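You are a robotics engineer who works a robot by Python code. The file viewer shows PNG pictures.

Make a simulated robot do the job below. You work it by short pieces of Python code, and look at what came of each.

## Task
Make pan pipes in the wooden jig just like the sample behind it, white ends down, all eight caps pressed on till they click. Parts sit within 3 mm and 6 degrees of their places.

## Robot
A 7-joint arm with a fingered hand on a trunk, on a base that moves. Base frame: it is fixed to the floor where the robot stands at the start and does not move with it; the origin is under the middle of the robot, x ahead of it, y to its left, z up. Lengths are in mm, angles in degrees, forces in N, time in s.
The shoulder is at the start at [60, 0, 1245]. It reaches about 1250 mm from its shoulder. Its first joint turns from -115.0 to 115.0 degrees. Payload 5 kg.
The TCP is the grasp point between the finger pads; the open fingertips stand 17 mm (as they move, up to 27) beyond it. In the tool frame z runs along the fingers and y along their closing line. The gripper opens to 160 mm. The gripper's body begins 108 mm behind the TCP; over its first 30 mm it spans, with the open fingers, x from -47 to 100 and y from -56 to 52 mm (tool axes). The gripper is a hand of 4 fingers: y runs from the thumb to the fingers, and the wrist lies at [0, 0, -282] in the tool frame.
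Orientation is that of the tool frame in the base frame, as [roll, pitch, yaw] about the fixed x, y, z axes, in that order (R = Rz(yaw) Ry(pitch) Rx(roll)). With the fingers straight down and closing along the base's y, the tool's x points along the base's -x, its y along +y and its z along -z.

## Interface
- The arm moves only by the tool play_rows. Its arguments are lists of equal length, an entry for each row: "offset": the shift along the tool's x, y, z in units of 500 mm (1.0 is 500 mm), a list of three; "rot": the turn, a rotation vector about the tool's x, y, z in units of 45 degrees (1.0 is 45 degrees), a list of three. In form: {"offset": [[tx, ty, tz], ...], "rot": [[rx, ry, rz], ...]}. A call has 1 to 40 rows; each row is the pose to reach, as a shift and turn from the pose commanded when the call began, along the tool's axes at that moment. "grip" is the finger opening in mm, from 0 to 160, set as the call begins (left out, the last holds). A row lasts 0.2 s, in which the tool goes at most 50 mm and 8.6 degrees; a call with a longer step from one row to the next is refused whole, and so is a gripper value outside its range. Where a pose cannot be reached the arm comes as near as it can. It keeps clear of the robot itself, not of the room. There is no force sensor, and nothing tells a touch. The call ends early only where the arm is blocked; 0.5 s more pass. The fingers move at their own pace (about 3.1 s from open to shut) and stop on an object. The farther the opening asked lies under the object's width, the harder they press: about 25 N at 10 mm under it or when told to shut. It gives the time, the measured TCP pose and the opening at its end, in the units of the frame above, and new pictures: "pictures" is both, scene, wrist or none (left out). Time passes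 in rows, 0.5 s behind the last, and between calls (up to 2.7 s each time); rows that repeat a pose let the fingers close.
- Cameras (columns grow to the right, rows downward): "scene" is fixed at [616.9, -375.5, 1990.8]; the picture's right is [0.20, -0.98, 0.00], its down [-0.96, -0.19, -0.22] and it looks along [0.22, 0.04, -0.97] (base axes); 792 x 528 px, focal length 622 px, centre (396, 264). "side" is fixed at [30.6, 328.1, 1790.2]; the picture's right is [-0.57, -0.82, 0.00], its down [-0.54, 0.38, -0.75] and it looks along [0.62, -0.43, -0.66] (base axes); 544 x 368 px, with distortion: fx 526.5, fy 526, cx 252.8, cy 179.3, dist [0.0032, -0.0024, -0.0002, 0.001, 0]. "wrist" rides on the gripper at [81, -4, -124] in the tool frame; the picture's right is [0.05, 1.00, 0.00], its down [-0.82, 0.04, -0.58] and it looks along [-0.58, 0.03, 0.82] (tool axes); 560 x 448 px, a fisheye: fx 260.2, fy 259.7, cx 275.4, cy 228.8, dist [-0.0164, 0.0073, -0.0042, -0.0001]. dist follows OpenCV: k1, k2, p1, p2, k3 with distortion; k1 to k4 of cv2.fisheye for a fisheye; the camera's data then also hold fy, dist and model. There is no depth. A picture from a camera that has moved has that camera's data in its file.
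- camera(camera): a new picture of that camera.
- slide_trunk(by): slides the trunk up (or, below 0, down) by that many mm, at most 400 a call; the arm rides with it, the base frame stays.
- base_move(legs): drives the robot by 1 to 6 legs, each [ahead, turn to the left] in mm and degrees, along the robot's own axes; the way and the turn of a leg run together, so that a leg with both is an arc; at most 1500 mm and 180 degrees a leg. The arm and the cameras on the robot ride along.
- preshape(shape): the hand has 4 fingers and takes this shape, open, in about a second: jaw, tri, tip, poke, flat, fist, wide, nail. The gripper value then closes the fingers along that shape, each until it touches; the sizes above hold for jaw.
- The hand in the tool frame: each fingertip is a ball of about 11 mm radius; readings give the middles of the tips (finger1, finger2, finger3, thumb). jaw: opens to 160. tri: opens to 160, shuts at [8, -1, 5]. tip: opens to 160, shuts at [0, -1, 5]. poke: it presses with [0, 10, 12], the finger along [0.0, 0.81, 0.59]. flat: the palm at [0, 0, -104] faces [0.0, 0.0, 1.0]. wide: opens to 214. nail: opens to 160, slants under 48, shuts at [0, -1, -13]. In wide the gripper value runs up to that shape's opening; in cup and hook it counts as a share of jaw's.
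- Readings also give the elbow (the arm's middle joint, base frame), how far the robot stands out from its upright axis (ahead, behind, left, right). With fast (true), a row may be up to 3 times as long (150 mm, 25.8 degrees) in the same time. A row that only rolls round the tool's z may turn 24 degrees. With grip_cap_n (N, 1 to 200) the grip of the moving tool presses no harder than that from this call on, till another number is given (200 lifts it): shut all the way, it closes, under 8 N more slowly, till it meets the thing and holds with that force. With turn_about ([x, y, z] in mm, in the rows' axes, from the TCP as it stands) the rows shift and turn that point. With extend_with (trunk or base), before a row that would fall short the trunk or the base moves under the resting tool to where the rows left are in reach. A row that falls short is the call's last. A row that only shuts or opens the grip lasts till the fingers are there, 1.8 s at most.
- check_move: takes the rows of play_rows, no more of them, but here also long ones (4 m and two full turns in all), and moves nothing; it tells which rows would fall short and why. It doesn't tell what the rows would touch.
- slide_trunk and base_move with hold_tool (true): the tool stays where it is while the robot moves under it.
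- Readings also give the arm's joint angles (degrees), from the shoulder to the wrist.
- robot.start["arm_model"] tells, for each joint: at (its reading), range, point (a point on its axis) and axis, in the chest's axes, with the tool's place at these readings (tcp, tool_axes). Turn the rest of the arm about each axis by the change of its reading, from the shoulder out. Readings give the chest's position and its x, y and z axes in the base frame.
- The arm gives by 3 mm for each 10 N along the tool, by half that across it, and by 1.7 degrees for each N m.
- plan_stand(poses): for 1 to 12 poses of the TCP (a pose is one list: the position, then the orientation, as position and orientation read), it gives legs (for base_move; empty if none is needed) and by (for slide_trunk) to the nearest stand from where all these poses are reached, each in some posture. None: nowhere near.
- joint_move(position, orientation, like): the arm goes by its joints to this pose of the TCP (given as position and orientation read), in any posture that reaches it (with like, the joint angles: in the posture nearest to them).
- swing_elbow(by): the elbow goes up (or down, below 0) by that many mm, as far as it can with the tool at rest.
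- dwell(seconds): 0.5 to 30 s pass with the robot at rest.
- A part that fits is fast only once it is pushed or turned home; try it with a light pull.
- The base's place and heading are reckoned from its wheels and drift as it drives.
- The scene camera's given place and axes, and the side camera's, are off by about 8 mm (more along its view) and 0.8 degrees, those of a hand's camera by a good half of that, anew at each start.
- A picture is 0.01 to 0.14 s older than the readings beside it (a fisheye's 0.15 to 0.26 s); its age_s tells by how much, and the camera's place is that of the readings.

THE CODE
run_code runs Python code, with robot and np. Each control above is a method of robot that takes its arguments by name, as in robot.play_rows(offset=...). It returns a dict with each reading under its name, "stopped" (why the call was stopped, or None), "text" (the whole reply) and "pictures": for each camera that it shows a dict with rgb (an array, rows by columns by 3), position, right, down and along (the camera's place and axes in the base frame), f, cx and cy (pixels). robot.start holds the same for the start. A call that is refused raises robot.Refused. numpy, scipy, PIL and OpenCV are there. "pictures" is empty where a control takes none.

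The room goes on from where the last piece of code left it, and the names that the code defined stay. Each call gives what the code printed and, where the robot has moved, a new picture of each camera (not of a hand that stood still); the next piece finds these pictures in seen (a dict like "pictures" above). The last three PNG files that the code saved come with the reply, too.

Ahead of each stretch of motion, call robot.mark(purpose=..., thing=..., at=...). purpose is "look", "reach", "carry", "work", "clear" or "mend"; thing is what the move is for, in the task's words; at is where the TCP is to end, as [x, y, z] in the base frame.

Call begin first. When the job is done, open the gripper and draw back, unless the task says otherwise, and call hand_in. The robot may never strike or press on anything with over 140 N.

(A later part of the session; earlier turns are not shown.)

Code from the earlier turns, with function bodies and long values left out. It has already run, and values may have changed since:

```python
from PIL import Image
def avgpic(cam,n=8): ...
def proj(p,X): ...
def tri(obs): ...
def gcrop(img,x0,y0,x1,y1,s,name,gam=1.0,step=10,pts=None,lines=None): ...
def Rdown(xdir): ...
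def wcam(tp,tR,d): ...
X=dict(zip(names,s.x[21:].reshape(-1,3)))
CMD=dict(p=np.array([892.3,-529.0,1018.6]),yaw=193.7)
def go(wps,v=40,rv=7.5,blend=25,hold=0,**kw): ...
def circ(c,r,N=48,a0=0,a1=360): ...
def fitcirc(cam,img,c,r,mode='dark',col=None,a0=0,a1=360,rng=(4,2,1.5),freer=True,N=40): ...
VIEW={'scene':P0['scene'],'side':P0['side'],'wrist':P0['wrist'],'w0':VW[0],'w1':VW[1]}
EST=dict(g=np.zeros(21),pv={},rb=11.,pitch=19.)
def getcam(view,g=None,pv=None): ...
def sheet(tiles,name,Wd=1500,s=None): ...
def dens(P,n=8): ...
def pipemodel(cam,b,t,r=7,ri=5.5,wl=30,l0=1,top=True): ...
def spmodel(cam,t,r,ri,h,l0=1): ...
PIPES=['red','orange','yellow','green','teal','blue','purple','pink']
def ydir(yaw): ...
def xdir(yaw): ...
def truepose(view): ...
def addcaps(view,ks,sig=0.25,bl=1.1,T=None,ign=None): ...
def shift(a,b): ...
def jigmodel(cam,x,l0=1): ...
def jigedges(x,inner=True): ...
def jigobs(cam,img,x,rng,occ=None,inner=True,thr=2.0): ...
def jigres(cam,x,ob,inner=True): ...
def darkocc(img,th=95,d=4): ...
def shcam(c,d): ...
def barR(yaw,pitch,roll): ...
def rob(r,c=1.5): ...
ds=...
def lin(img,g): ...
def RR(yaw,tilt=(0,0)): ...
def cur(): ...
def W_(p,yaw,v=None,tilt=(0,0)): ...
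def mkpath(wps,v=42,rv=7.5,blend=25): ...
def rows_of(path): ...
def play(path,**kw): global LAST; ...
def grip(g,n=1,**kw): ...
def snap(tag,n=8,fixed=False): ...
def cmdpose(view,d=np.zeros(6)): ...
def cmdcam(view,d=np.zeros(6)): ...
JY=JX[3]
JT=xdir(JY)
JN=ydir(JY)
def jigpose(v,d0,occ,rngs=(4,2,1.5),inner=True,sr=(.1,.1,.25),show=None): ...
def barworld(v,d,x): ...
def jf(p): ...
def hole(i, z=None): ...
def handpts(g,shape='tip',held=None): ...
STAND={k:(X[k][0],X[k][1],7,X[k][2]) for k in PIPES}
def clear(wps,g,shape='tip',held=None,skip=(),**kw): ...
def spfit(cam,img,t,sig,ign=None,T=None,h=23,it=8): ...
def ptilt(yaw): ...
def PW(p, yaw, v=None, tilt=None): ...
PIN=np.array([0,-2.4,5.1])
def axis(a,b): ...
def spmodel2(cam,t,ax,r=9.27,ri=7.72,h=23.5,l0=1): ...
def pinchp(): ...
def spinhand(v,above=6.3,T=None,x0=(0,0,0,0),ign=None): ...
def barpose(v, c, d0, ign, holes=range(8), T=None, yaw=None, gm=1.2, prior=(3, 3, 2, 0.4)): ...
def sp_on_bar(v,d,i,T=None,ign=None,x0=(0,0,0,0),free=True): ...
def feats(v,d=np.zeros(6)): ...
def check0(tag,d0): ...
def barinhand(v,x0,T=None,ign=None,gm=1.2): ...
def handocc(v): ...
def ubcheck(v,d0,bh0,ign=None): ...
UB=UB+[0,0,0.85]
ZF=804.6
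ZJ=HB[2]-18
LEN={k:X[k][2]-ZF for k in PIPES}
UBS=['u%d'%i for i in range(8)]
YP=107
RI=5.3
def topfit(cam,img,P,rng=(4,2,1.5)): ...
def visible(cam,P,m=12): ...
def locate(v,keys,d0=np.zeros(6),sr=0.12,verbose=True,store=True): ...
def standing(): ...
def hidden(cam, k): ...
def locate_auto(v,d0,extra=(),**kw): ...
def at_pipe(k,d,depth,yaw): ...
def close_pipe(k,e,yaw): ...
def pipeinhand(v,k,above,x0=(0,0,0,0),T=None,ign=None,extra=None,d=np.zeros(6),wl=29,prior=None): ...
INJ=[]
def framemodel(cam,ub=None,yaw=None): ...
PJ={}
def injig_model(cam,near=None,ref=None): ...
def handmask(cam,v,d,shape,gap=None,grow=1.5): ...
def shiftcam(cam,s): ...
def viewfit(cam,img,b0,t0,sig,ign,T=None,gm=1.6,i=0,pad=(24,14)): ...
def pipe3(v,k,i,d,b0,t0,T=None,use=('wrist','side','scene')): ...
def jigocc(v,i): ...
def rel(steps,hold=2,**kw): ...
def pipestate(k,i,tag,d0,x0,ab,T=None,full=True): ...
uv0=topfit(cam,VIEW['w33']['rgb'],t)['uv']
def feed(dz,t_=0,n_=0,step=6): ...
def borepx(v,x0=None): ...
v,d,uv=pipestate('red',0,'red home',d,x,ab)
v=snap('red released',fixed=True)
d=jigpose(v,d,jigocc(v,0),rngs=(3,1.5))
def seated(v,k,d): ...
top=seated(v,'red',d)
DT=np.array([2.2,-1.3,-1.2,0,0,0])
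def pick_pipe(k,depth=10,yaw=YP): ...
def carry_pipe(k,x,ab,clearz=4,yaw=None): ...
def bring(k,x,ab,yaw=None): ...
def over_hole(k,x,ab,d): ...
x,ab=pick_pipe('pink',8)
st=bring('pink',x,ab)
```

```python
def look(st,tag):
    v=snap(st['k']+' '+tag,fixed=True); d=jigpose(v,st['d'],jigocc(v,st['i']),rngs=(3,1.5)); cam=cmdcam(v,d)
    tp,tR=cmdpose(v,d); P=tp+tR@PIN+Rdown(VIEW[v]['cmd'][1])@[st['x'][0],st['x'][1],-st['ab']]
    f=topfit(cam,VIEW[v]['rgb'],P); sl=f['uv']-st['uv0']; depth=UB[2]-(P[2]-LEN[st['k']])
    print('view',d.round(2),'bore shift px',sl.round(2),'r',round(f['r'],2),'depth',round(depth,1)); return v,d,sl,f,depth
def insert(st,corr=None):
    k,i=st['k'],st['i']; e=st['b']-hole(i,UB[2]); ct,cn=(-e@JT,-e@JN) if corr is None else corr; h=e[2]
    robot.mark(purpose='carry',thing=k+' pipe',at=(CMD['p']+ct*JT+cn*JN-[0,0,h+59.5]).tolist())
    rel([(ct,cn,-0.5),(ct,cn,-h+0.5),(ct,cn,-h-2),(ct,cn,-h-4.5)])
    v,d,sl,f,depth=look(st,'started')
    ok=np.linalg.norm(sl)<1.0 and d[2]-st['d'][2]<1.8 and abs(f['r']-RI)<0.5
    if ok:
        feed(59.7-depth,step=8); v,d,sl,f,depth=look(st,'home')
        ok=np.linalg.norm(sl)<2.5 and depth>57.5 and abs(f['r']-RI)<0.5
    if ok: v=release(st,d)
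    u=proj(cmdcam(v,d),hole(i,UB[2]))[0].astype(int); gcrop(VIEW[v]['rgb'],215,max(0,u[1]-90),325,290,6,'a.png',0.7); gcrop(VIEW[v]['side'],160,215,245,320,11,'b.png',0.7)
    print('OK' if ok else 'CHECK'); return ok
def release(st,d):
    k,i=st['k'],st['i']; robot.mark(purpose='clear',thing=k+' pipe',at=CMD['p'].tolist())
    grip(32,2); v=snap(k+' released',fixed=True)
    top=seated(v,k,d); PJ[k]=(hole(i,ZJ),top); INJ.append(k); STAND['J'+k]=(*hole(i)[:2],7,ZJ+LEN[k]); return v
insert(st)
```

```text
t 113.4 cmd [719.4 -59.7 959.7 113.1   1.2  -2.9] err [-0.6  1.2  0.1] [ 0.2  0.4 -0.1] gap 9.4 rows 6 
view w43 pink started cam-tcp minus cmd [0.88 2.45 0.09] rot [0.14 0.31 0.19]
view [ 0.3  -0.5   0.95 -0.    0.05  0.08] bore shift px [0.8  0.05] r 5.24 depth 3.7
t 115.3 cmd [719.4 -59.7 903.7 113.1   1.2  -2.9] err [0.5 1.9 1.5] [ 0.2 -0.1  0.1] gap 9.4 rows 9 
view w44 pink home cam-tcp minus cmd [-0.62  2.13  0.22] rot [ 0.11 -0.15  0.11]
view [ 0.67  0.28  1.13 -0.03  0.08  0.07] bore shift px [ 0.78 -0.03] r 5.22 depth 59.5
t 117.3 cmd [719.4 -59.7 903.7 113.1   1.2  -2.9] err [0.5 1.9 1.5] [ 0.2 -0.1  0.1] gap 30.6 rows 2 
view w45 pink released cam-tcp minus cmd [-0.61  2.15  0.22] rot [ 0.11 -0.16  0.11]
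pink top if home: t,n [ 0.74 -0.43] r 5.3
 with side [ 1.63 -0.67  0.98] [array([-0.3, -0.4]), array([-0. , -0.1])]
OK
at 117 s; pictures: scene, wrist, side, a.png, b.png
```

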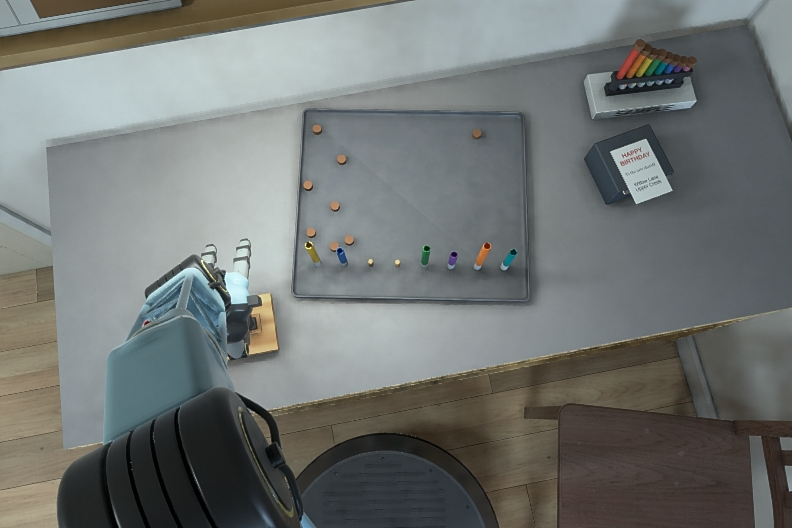

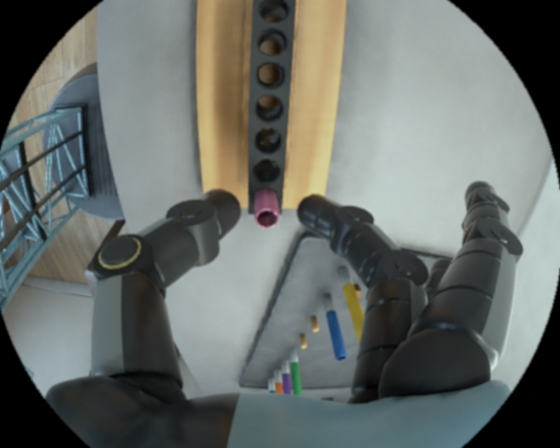

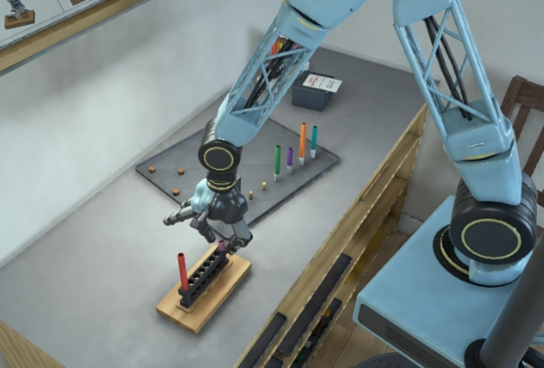

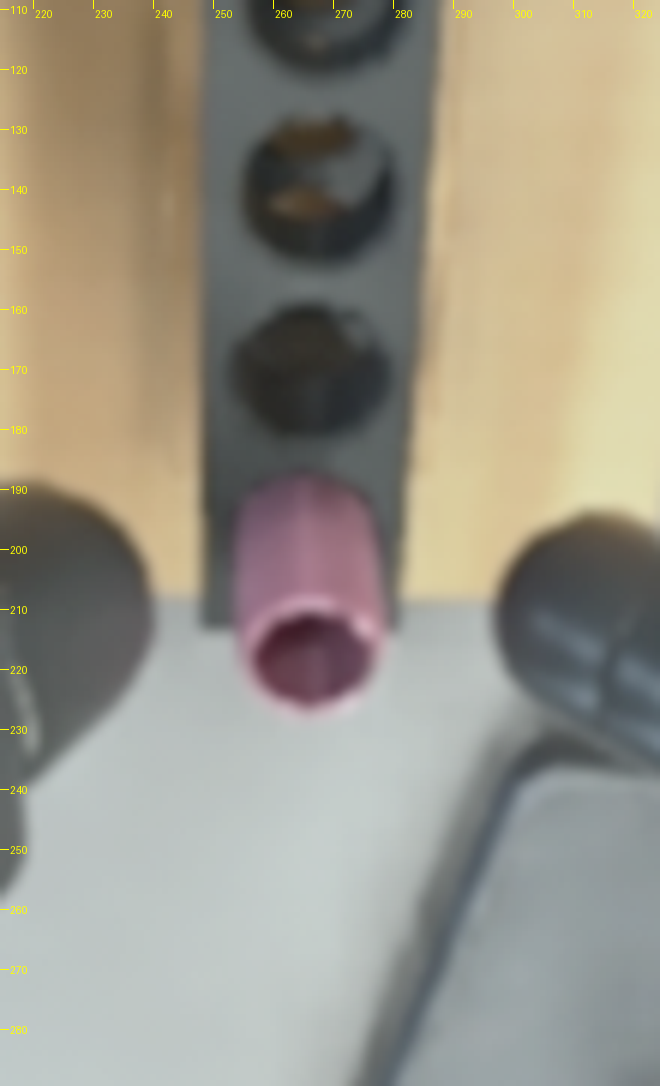

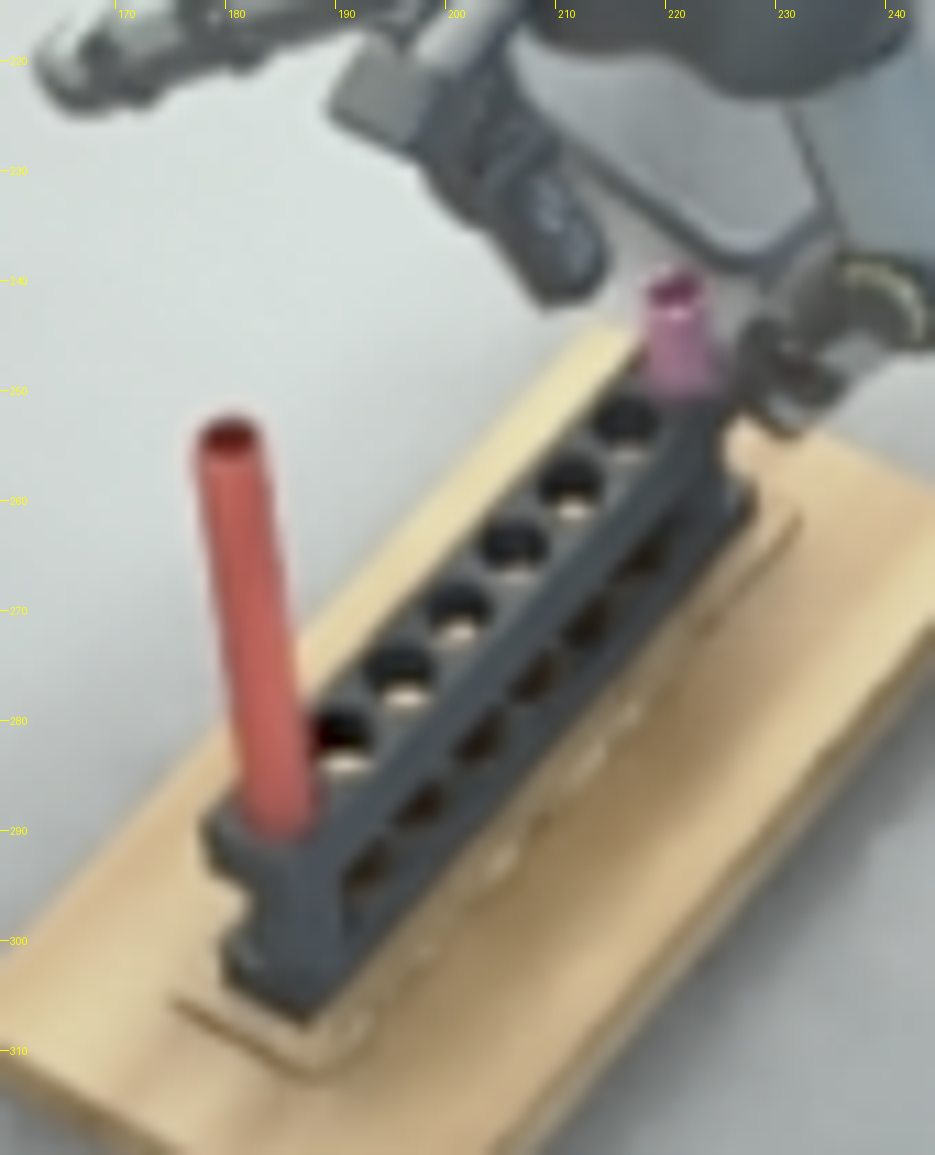

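```python
import inspect
print(STAND); print({k:np.round(X[k],1).tolist() for k in X}); print(YP,DT,ds)
sc=avgpic('scene',4)['rgb']; sd_=avgpic('side',4)['rgb']
Image.fromarray(sc).resize((1584,1056),Image.BICUBIC).save('a.png'); Image.fromarray(sd_).resize((1632,1104),Image.BICUBIC).save('b.png')
Image.fromarray(avgpic('wrist',4)['rgb']).resize((1120,896),Image.BICUBIC).save('c.png')
```

```text
{'orange': (np.float64(925.7272587714078), np.float64(-459.0071084900354), 7, np.float64(950.0480410523924)), 'yellow': (np.float64(865.8647375230378), np.float64(-152.87204250524925), 7, np.float64(934.6816607328069)), 'green': (np.float64(905.5856255543954), np.float64(-356.88356929012036), 7, np.float64(927.7266694194167)), 'teal': (np.float64(935.3988021730963), np.float64(-510.22652169848357), 7, np.float64(912.2924852573163)), 'blue': (np.float64(875.3254240548339), np.float64(-203.5150055842644), 7, np.float64(902.1561395379126)), 'purple': (np.float64(915.098725949422), np.float64(-407.9915928513514), 7, np.float64(891.26731292912)), 'u0': (np.float64(665.2889997147203), np.float64(60.51270721180319), 12, np.float64(884.3701439462998)), 'u1': (np.float64(672.7304300130058), np.float64(43.030570182373516), 12, np.float64(884.3701439462998)), 'u2': (np.float64(680.1718603112915), np.float64(25.54843315294385), 12, np.float64(884.3701439462998)), 'u3': (np.float64(687.6132906095772), np.float64(8.06629612351418), 12, np.float64(884.3701439462998)), 'u4': (np.float64(695.0547209078629), np.float64(-9.41584090591549), 12, np.float64(884.3701439462998)), 'u5': (np.float64(702.4961512061486), np.float64(-26.89797793534516), 12, np.float64(884.3701439462998)), 'u6': (np.float64(709.9375815044343), np.float64(-44.380114964774826), 12, np.float64(884.3701439462998)), 'u7': (np.float64(717.3790118027199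), np.float64(-61.8622519942045), 12, np.float64(884.3701439462998)), 'Jred': (np.float64(665.2889997147203), np.float64(60.51270721180319), 7, np.float64(988.6149015167081)), 'peg_red': (np.float64(885.7838341878703), np.float64(-254.77822376841394), 5, 829.6), 'peg_pink': (np.float64(895.6178351922283), np.float64(-305.988017866593), 5, 829.6), 'Jpink': (np.float64(717.3790118027199), np.float64(-61.8622519942045), 7, np.float64(907.0736411823948))}
{'c1': [1139.9, -83.5, 817.0], 'c2': [1085.2, -148.4, 817.0], 'c3': [1015.8, -95.2, 817.0], 'c4': [984.6, -158.8, 817.0], 'c5': [921.1, -125.5, 817.0], 'c6': [922.0, -202.8, 816.9], 'c7': [902.8, -177.7, 817.0], 'c8': [1198.2, -407.1, 816.9], 'yellow': [865.9, -152.9, 934.7], 'blue': [875.3, -203.5, 902.2], 'red': [885.8, -254.8, 968.6], 'pink': [895.6, -306.0, 887.1], 'green': [905.6, -356.9, 927.7], 'purple': [915.1, -408.0, 891.3], 'orange': [925.7, -459.0, 950.0], 'teal': [935.4, -510.2, 912.3], 'A0': [1130.3, -182.0, 822.5], 'A7': [1154.9, -312.5, 822.5], 'B0': [1105.1, -317.0, 822.5], 'B7': [974.7, -342.2, 822.5], 's1': [1205.6, -453.5, 827.8], 's2': [1103.0, -457.0, 827.8], 'j1': [698.4, 121.0, 824.1], 'j2': [784.8, -80.1, 824.1], 'j3': [684.1, -122.8, 824.1], 'j4': [598.9, 78.4, 824.1], 'A1': [1133.8, -200.7, 822.5], 'A2': [1137.3, -219.3, 822.5], 'A3': [1140.8, -237.9, 822.5], 'A4': [1144.4, -256.6, 822.5], 'A5': [1147.9, -275.2, 822.5], 'A6': [1151.4, -293.9, 822.5], 'B1': [1086.5, -320.6, 822.5], 'B2': [1067.8, -324.2, 822.5], 'B3': [1049.2, -327.8, 822.5], 'B4': [1030.6, -331.4, 822.5], 'B5': [1012.0, -335.0, 822.5], 'B6': [993.4, -338.6, 822.5], 's2n': [1152.8, -464.0, 827.8]}
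107 [ 2.2 -1.3 -1.2  0.   0.   0. ] [-0.26745088 -0.2587262  -0.05713822]
at 117 s; pictures: a.png, b.png, c.png
```

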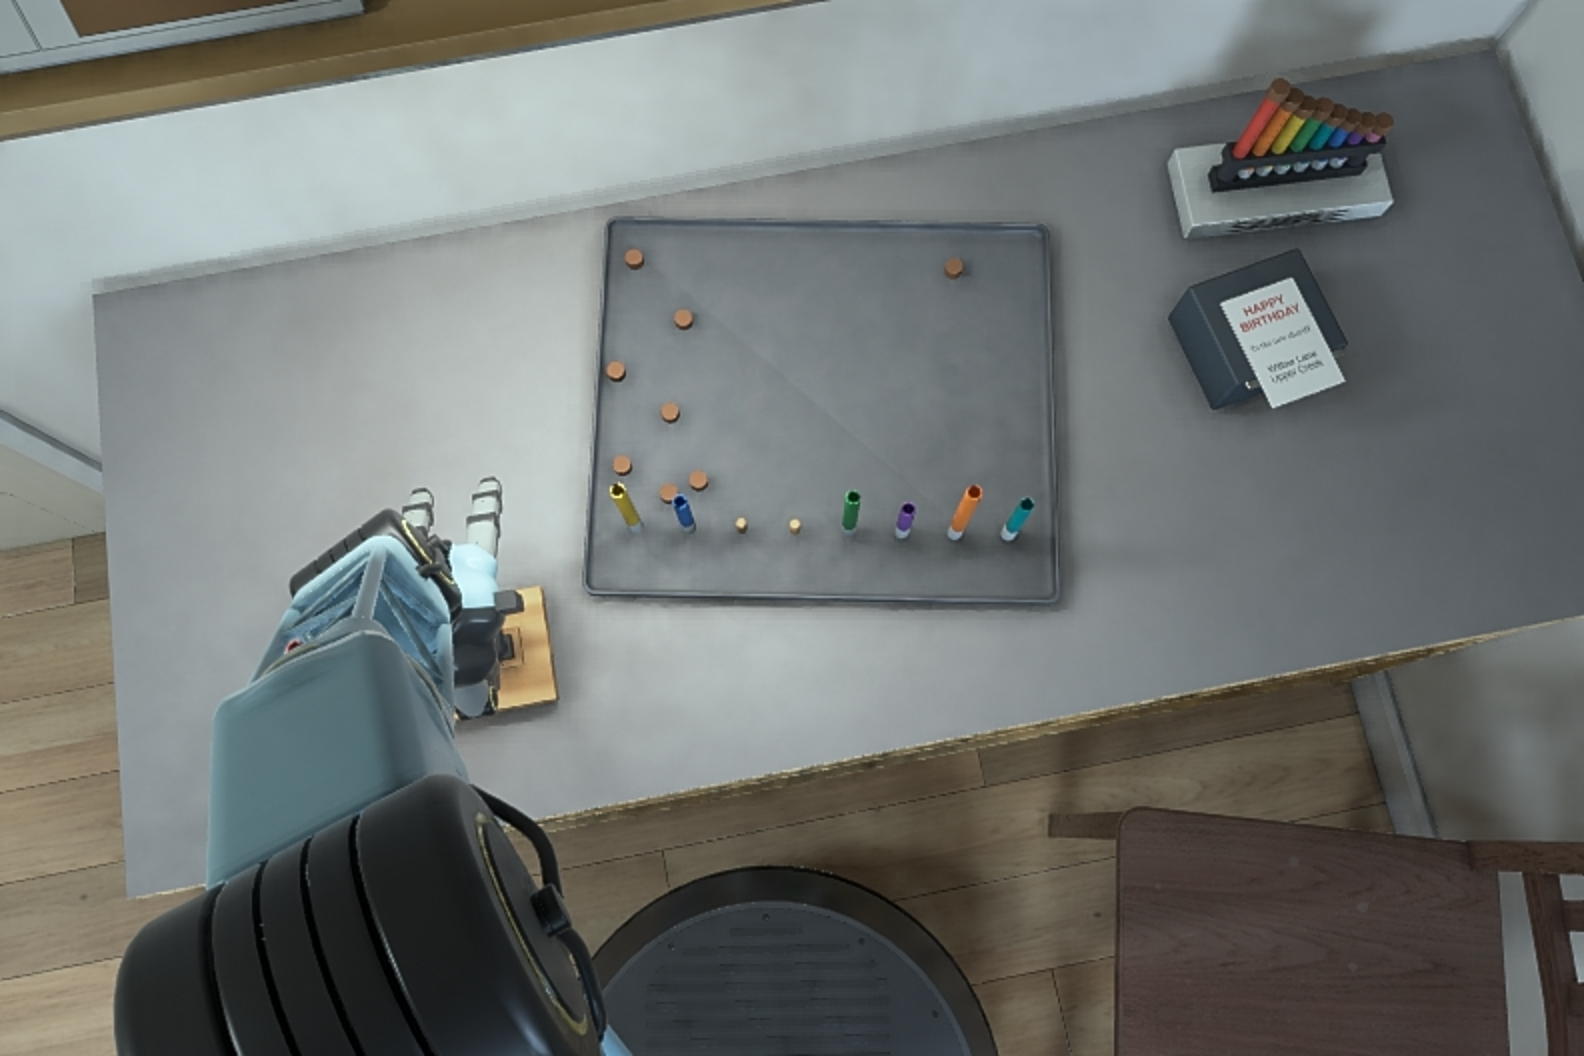

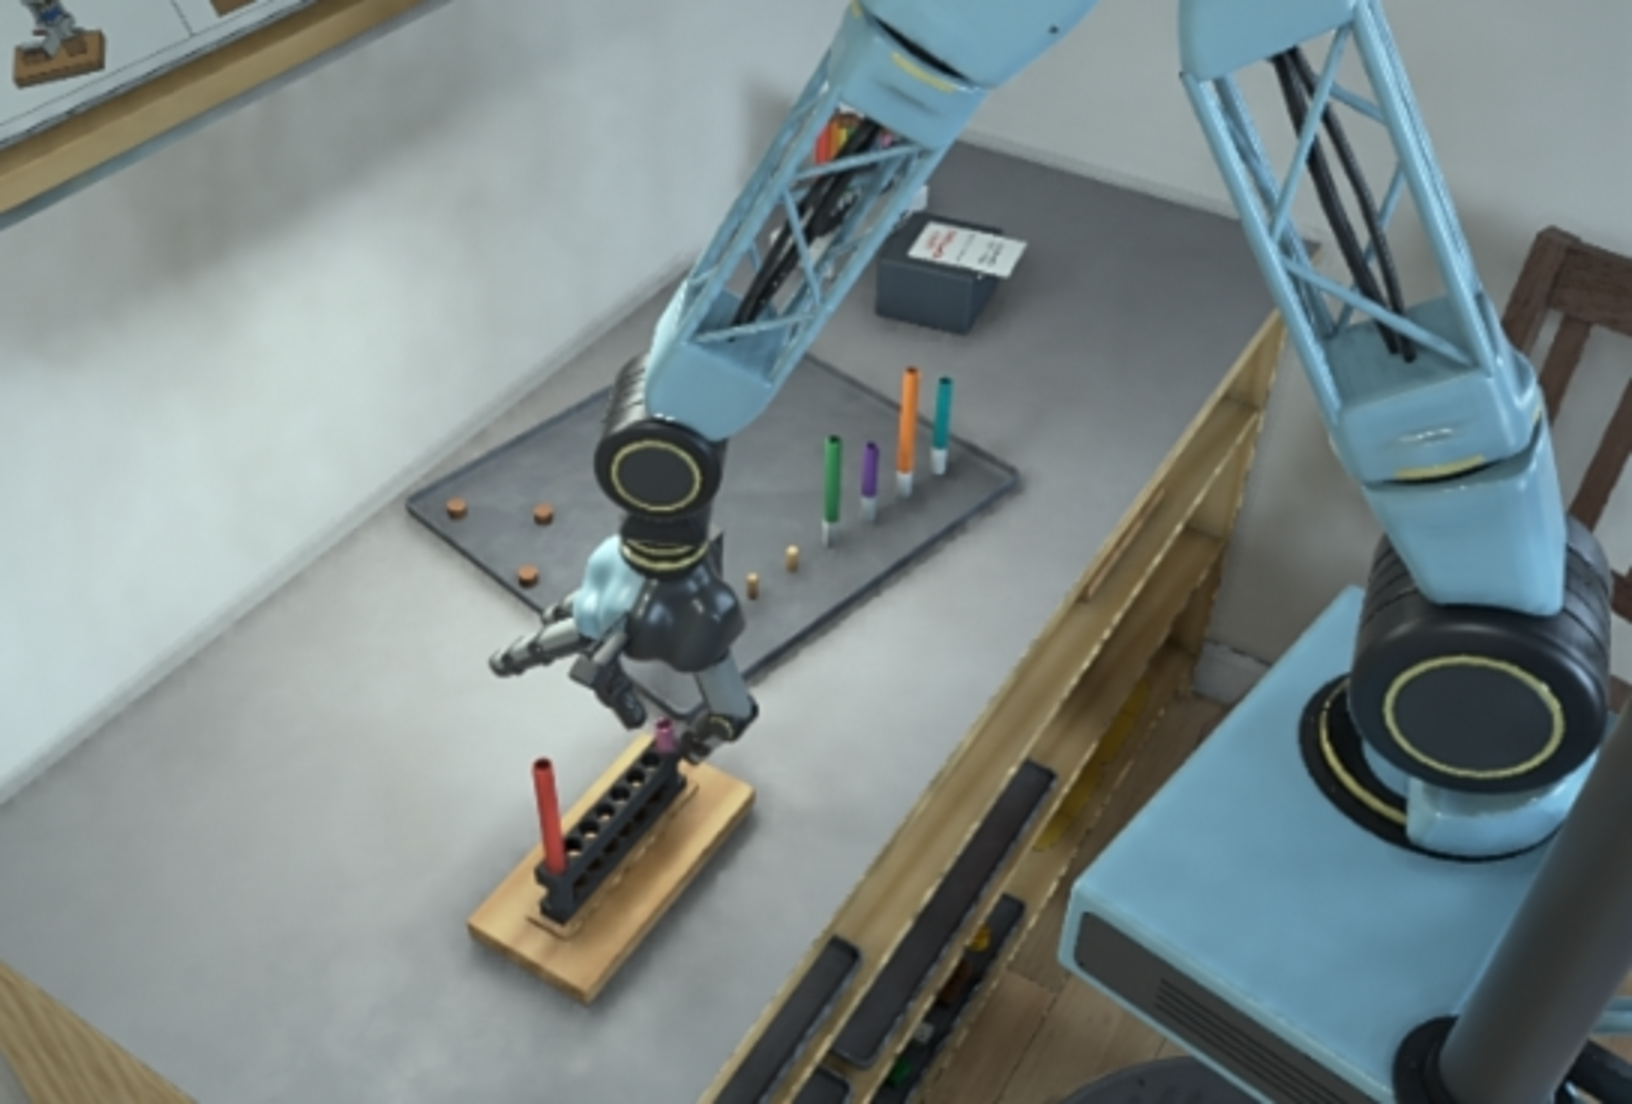

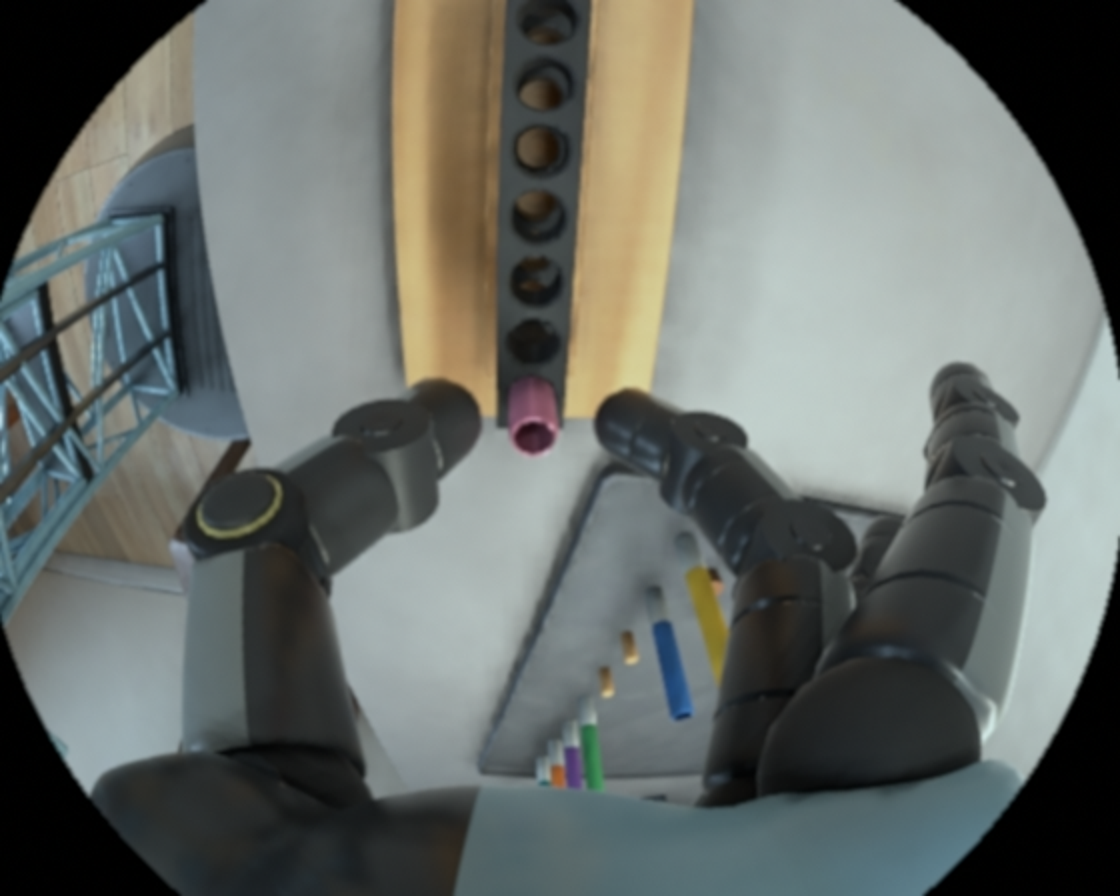

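```python
x,ab=pick_pipe('purple',8)
st=bring('purple',x,ab)
```

```text
clearance {'Jpink': 4, 'Jred': 39, 'yellow': 91, 'blue': 146}
clearance {'green': 22, 'yellow': 25, 'orange': 38, 'Jred': 39}
clearance {'Jpink': 4, 'purple': 12, 'green': 22, 'yellow': 25}
t 120.8 cmd [ 914.9 -406.1  915.7  107.     0.9   -3. ] err [-0.5  1.5  0.7] [-0.1 -0.1  0.1] gap 30.6 rows 16 
view w46 over purple cam-tcp minus cmd [-0.68  1.46  0.3 ] rot [0.05 0.06 0.12]
seen [-0.6  1.2  0. ] 5.38 0.24
t 121.9 cmd [ 914.4 -405.4  889.7  107.     0.9   -3. ] err [0.7 0.1 1.1] [-0.1 -0.1  0.1] gap 30.6 rows 5 
view w47 at purple cam-tcp minus cmd [0.2  1.67 0.2 ] rot [0.06 0.02 0.05]
w47 offset [ 3.03 -1.73 -1.85 -0.    0.07  0.19] {'orange': [0.4, -0.0], 'green': [0.1, 0.1], 'purple': [-0.7, -0.1]}
pipe top from pinch [-0.22  0.   -8.65]
t 122.2 cmd [ 914.6 -406.1  889.7  107.     0.9   -3. ] err [0.5 0.8 1. ] [0.1 0.  0.1] gap 30.6 rows 1 
t 124.4 cmd [ 914.6 -406.1  889.7  107.     0.9   -3. ] err [0.6 0.9 1. ] [0.1 0.  0.1] gap 9.1 rows 3 
[[29.8, 102.5, 1.7], [-0.2, 13.0, 5.5], [-30.1, 102.1, 1.4], [0.5, -18.3, 4.1]]
view w48 grip purple cam-tcp minus cmd [0.05 2.38 0.11] rot [0.07 0.   0.06]
purple top [-0.25 -1.73] foot [-1.24  0.01] [0.09 0.09 0.13 0.09] 4.3
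clearance {'green': 28, 'orange': 35, 'yellow': 47, 'blue': 50}
clearance {'u6': 5, 'u5': 6, 'Jpink': 6, 'u7': 8}
t 128.7 cmd [710.9 -41.8 971.1 113.1   1.2  -2.9] err [0.3 2.8 0.2] [-0.   0.  -0.2] gap 9.1 rows 21 
view w49 purple over hole cam-tcp minus cmd [-0.17  2.39 -1.25] rot [ 0.04  0.1  -0.05]
view [ 1.07 -0.93  1.06 -0.    0.04 -0.1 ]
purple top [-0.2  -1.16] foot [-0.92 -1.8 ] [0.1  0.08 0.13 0.09] 7.7
wrist only [-0.13 -1.43  4.56]
wrist [-1.26 -0.04 -1.23  0.3  -0.53  0.05 28.92] [0.05 0.11 0.07 0.15 0.07 0.08 0.33] 5.4
side [ 0.07  0.4  -0.14 -0.23  1.62 -0.06 29.54] [0.04 0.06 0.36 0.59 0.53 1.31 1.04] 9.3
scene [ 0.05  0.38  1.32  1.26  0.42 -0.72 29.03] [0.09 0.07 0.31 0.52 1.55 3.63 2.  ] 9.7
FOOT t,n,z [-0.73 -0.16  3.43] lean deg t,n [ 0.19 -0.04] sd [0.16 0.25 0.61 0.24 0.43 0.65] res [-0.4 -0.9  0.1 -0.2  0.4  0.6 -1.1  0.5 -2.4  0.   0.1 -1.8  0.4 -0. ]
at 129 s; pictures: scene, wrist, side, c.png, a.png, b.png
```

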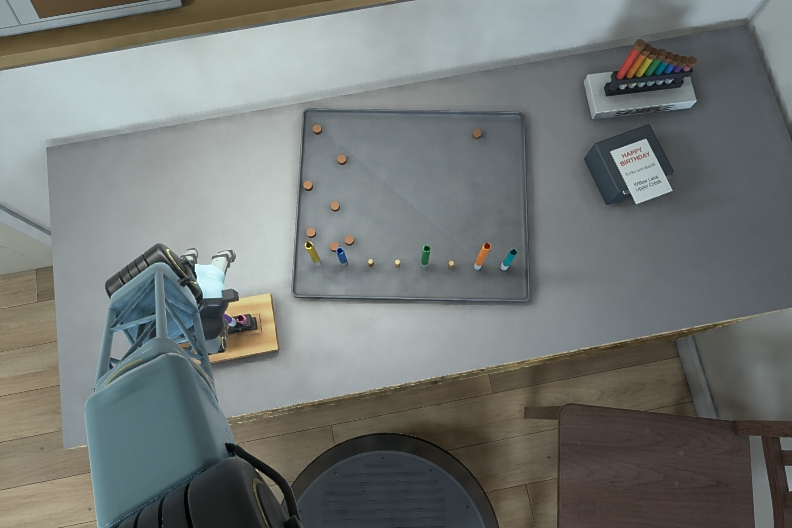

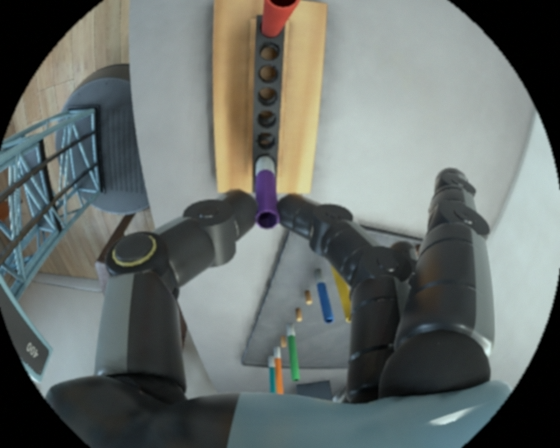

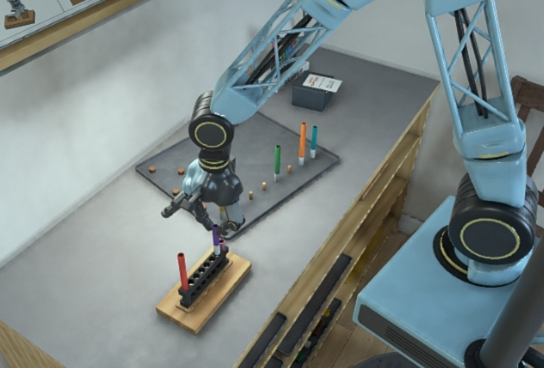

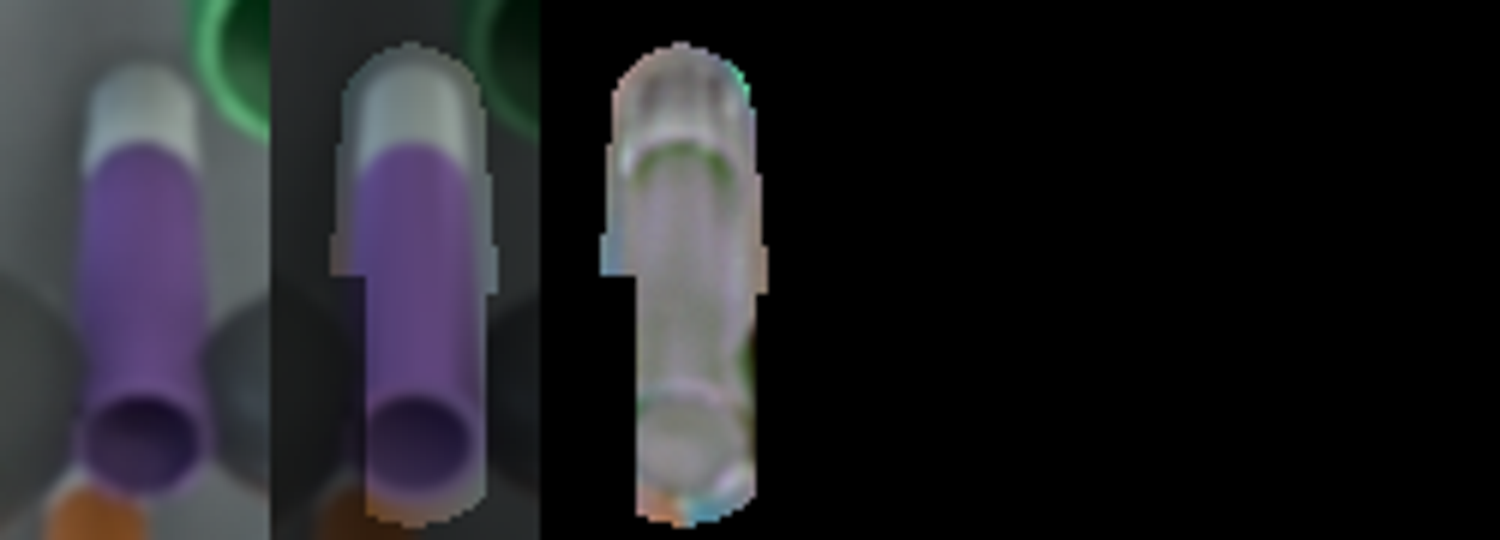

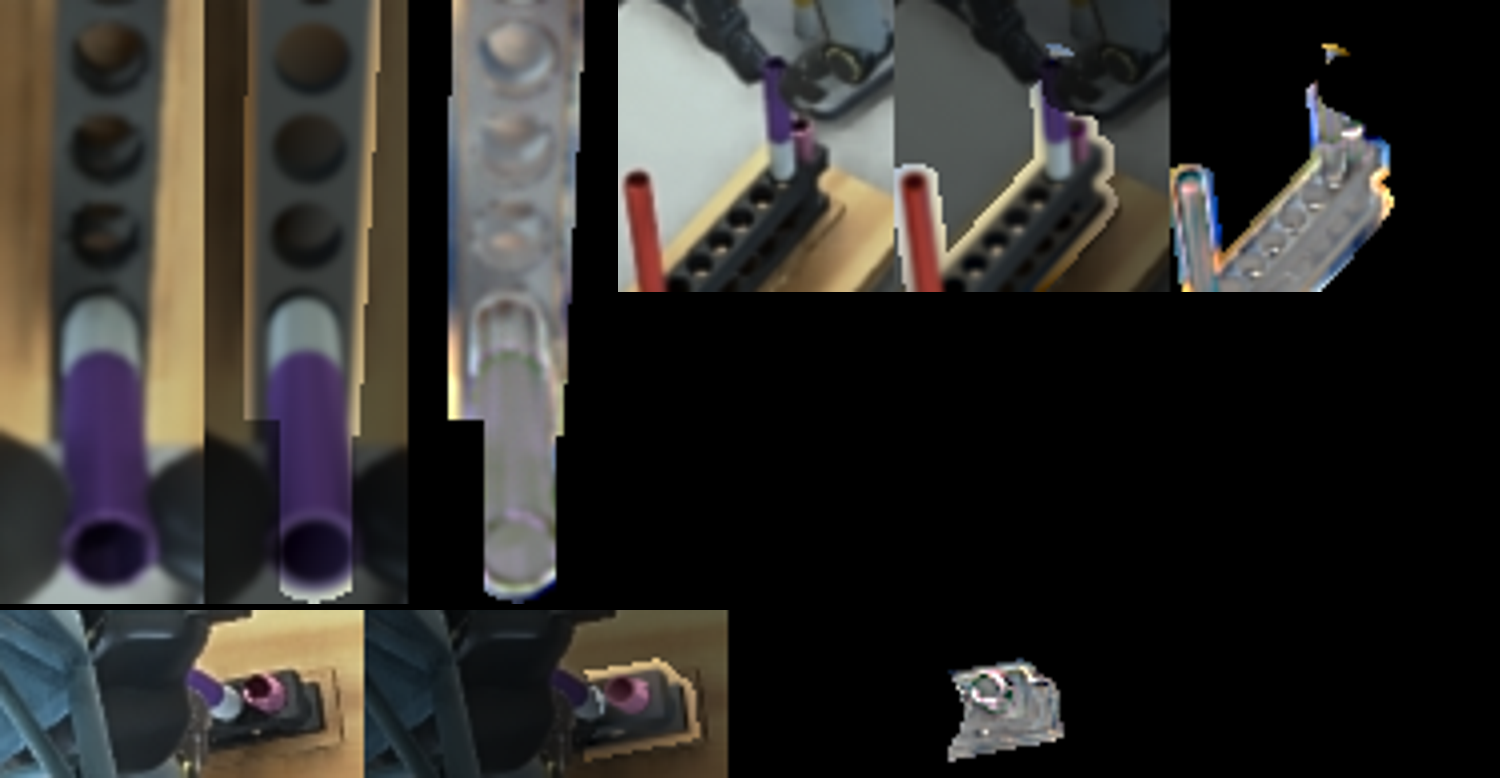

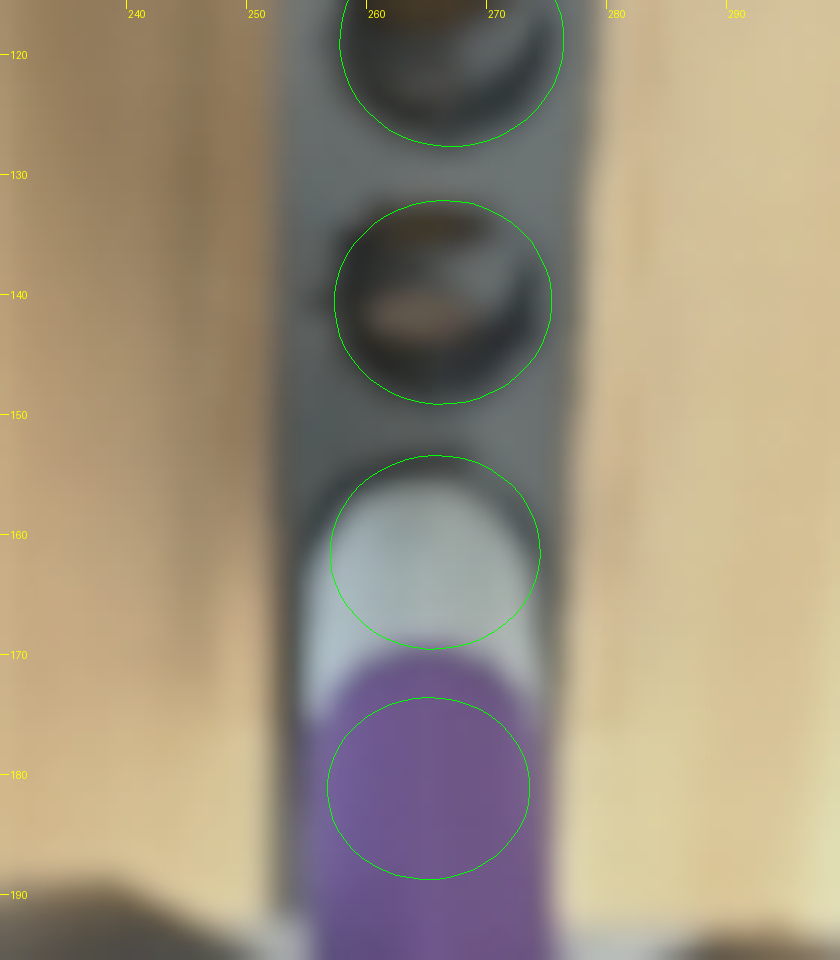

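```python
ok=insert(st,corr=(0.55,0.4))
```

```text
t 130.0 cmd [711.  -41.1 963.2 113.1   1.2  -2.9] err [0.9 3.2 1.9] [-0.2  0.1 -0.2] gap 9.1 rows 6 
view w50 purple started cam-tcp minus cmd [ 0.27  3.22 -0.9 ] rot [-0.08  0.   -0.23]
view [ 0.78 -1.    1.15 -0.01  0.04 -0.13] bore shift px [0.06 0.01] r 5.36 depth 3.3
t 132.2 cmd [711.  -41.1 906.8 113.1   1.2  -2.9] err [2.6 0.4 0.7] [-0.1 -0.1 -0.3] gap 9.3 rows 10 
view w51 purple home cam-tcp minus cmd [ 1.04  3.07 -0.89] rot [ 0.05 -0.06 -0.13]
view [ 2.18 -1.1   1.27 -0.03  0.09 -0.12] bore shift px [0.34 0.38] r 5.09 depth 59.6
t 134.2 cmd [711.  -41.1 906.8 113.1   1.2  -2.9] err [ 2.3  1.6 -0.7] [-0.1 -0.1 -0.3] gap 30.6 rows 2 
view w52 purple released cam-tcp minus cmd [ 0.84  1.9  -0.2 ] rot [ 0.04  0.11 -0.07]
purple top if home: t,n [-1.42  0.4 ] r 5.23
 with side [2.05 0.07 3.1 ] [array([-0.3, -2.1]), array([ 0.2, -0.5])]
OK
at 134 s; pictures: scene, wrist, side, a.png, b.png
```

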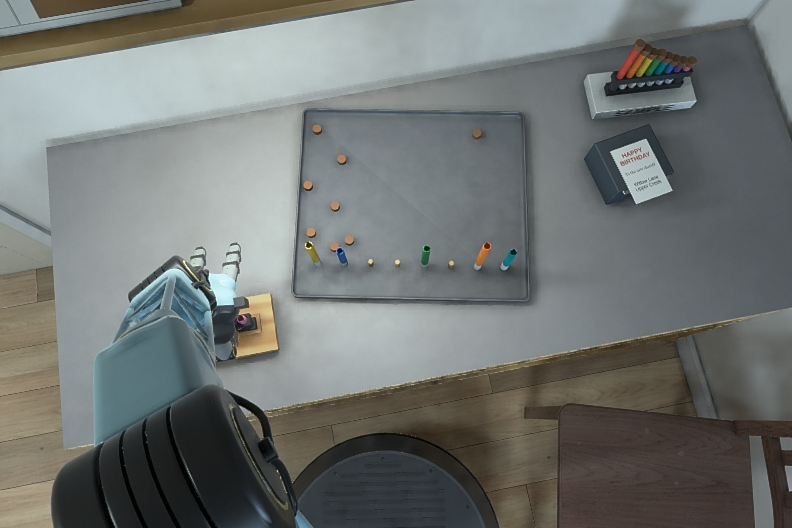

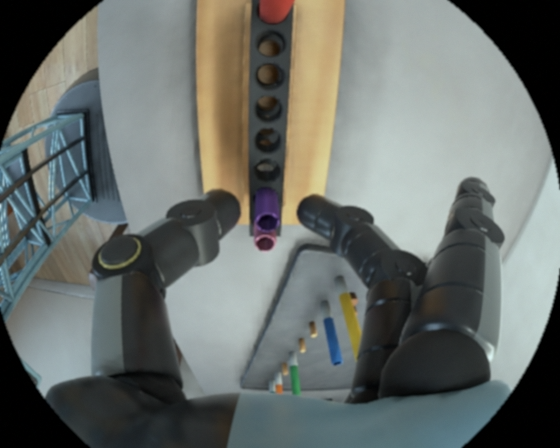

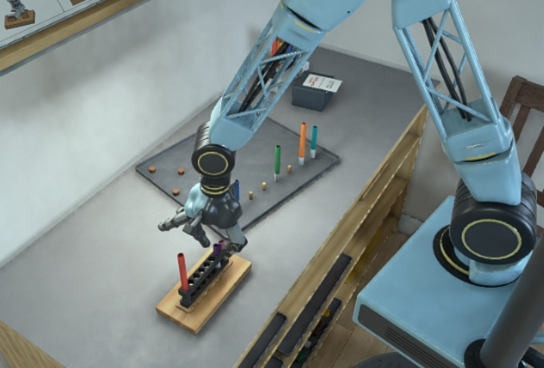

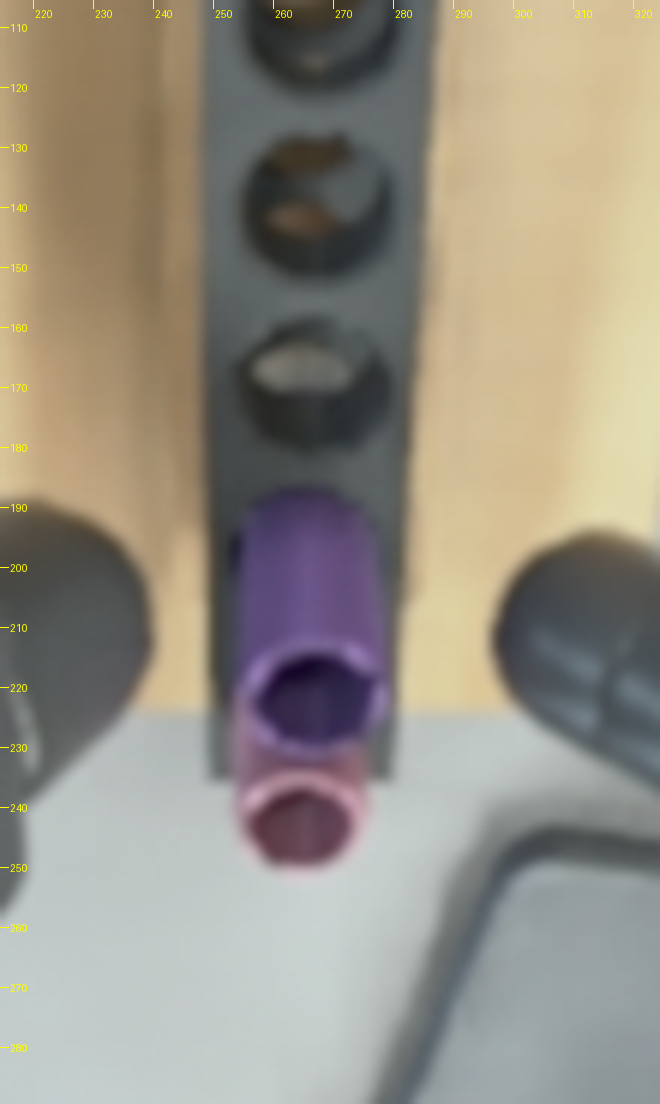

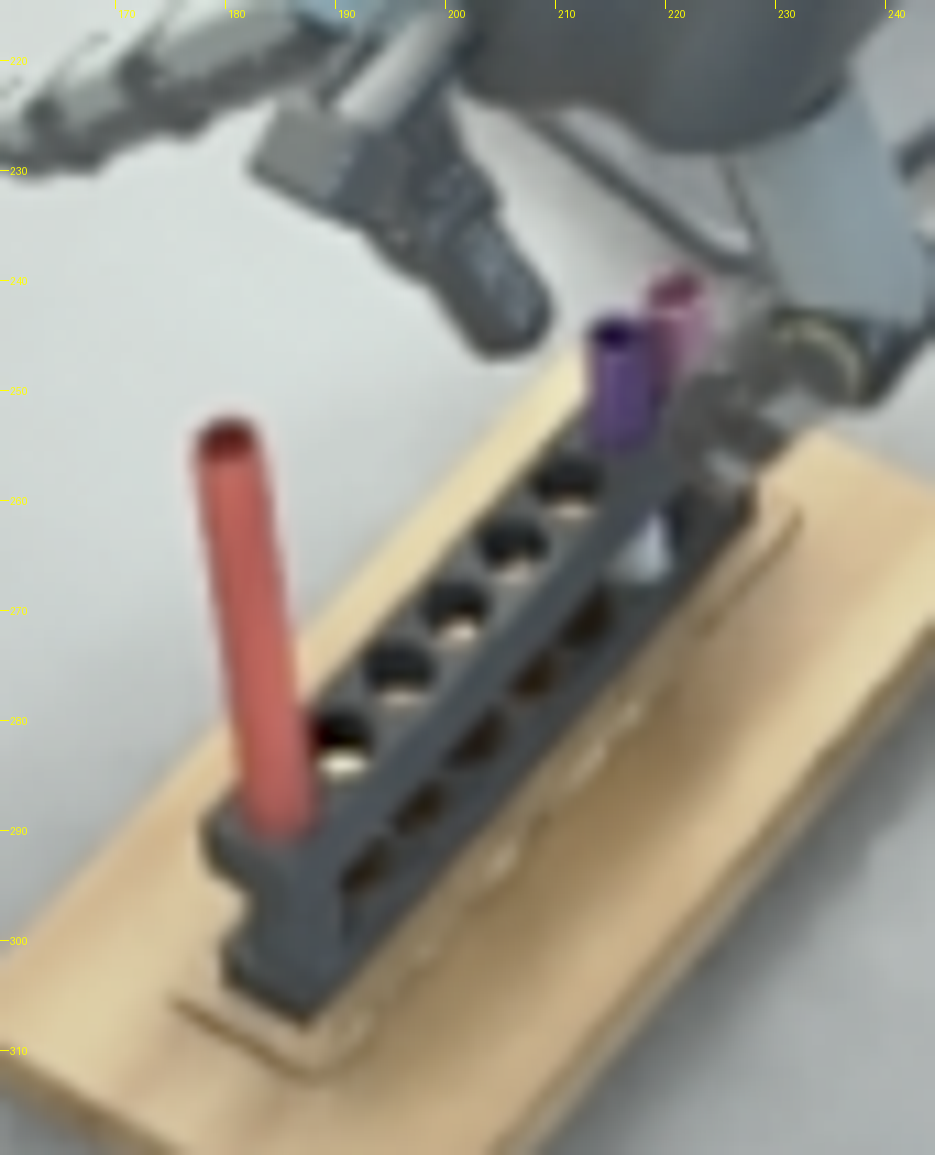

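```python
x,ab=pick_pipe('blue',10)
st=bring('blue',x,ab)
```

```text
clearance {'Jpurple': 4, 'Jpink': 13, 'Jred': 30, 'yellow': 112}
clearance {'yellow': 20, 'Jred': 30, 'peg_red': 90, 'peg_pink': 122}
clearance {'Jpurple': 3, 'Jpink': 10, 'blue': 12, 'yellow': 20}
t 136.6 cmd [ 875.2 -201.6  926.6  107.     0.9   -3. ] err [1.  2.8 0.8] [-0.   0.1  0.1] gap 31.0 rows 11 
view w53 over blue cam-tcp minus cmd [ 0.29  4.1  -0.9 ] rot [-0.07  0.17  0.08]
seen [-2.9  1.5  0. ] 4.99 0.19
t 137.9 cmd [ 872.4 -200.6  898.6  107.     0.9   -3. ] err [-0.1  1.6  1.5] [-0.   0.1  0.1] gap 31.0 rows 6 
view w54 at blue cam-tcp minus cmd [0.25 2.77 0.29] rot [-0.09  0.07  0.08]
w54 offset [ 3.64 -2.09 -0.06  0.13  0.53  0.29] {'c1': [0.2, 0.2], 'c3': [-0.3, -1.1], 'c4': [-0.6, -0.8], 'c5': [-1.0, -1.8], 'c6': [-0.9, -1.0], 'yellow': [1.7, 2.3], 'green': [-1.5, 0.2], 'blue': [1.0, 0.3]}
pipe top from pinch [-0.34  0.64 -8.86]
t 138.5 cmd [ 873.3 -201.2  898.6  107.     0.9   -3. ] err [0.3 1.8 1.2] [-0.   0.1  0.1] gap 31.0 rows 1 
t 140.6 cmd [ 873.3 -201.2  898.6  107.     0.9   -3. ] err [0.3 1.9 1.2] [ 0.  -0.1  0.1] gap 8.3 rows 3 
[[29.8, 103.0, 0.9], [0.4, 12.6, 5.5], [-30.2, 102.0, 1.0], [0.0, -18.1, 4.7]]
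view w55 grip blue cam-tcp minus cmd [0.64 2.34 0.11] rot [-0.01  0.01  0.18]
blue top [-3.25 -1.79] foot [-3.21  1.35] [0.06 0.06 0.2  0.13] 5.4
clearance {'Jpink': 26, 'yellow': 27, 'peg_red': 43, 'Jred': 72}
clearance {'u5': 5, 'u4': 6, 'Jpurple': 7, 'u6': 9}
t 144.0 cmd [701.4 -23.  981.8 113.1   1.2  -2.9] err [-0.4  2.  -1.2] [ 0.   0.2 -0.3] gap 8.4 rows 16 
view w56 blue over hole cam-tcp minus cmd [-1.42  2.24 -1.65] rot [ 0.01  0.32 -0.07]
view [ 0.33 -1.53 -0.38 -0.01  0.05 -0.19]
blue top [-3.41 -1.22] foot [-3.24 -0.69] [0.08 0.07 0.11 0.07] 7.3
wrist only [-0.75 -2.57  3.12]
wrist [-0.66 -0.02 -0.59  0.16  0.02 -0.3  29.14] [0.03 0.1  0.07 0.12 0.06 0.07 0.33] 5.2
side [-0.11  0.44 -0.48  0.95  1.23  1.41 29.23] [0.04 0.05 0.36 0.5  0.57 0.86 1.  ] 9.5
scene [-0.31  0.04 -0.54  1.13 -0.62 -0.14 29.84] [0.07 0.05 0.22 0.29 0.52 1.45 1.45] 8.9
FOOT t,n,z [-0.23 -2.09  4.08] lean deg t,n [-0.02 -0.65] sd [0.14 0.22 0.52 0.21 0.37 0.54] res [-0.5  0.8  0.7 -1.1  0.4  0.9 -0.5 -0.5 -2.6 -1.2  2.1 -0.3  0.2  0.6]
at 144 s; pictures: scene, wrist, side, c.png, a.png, b.png
```

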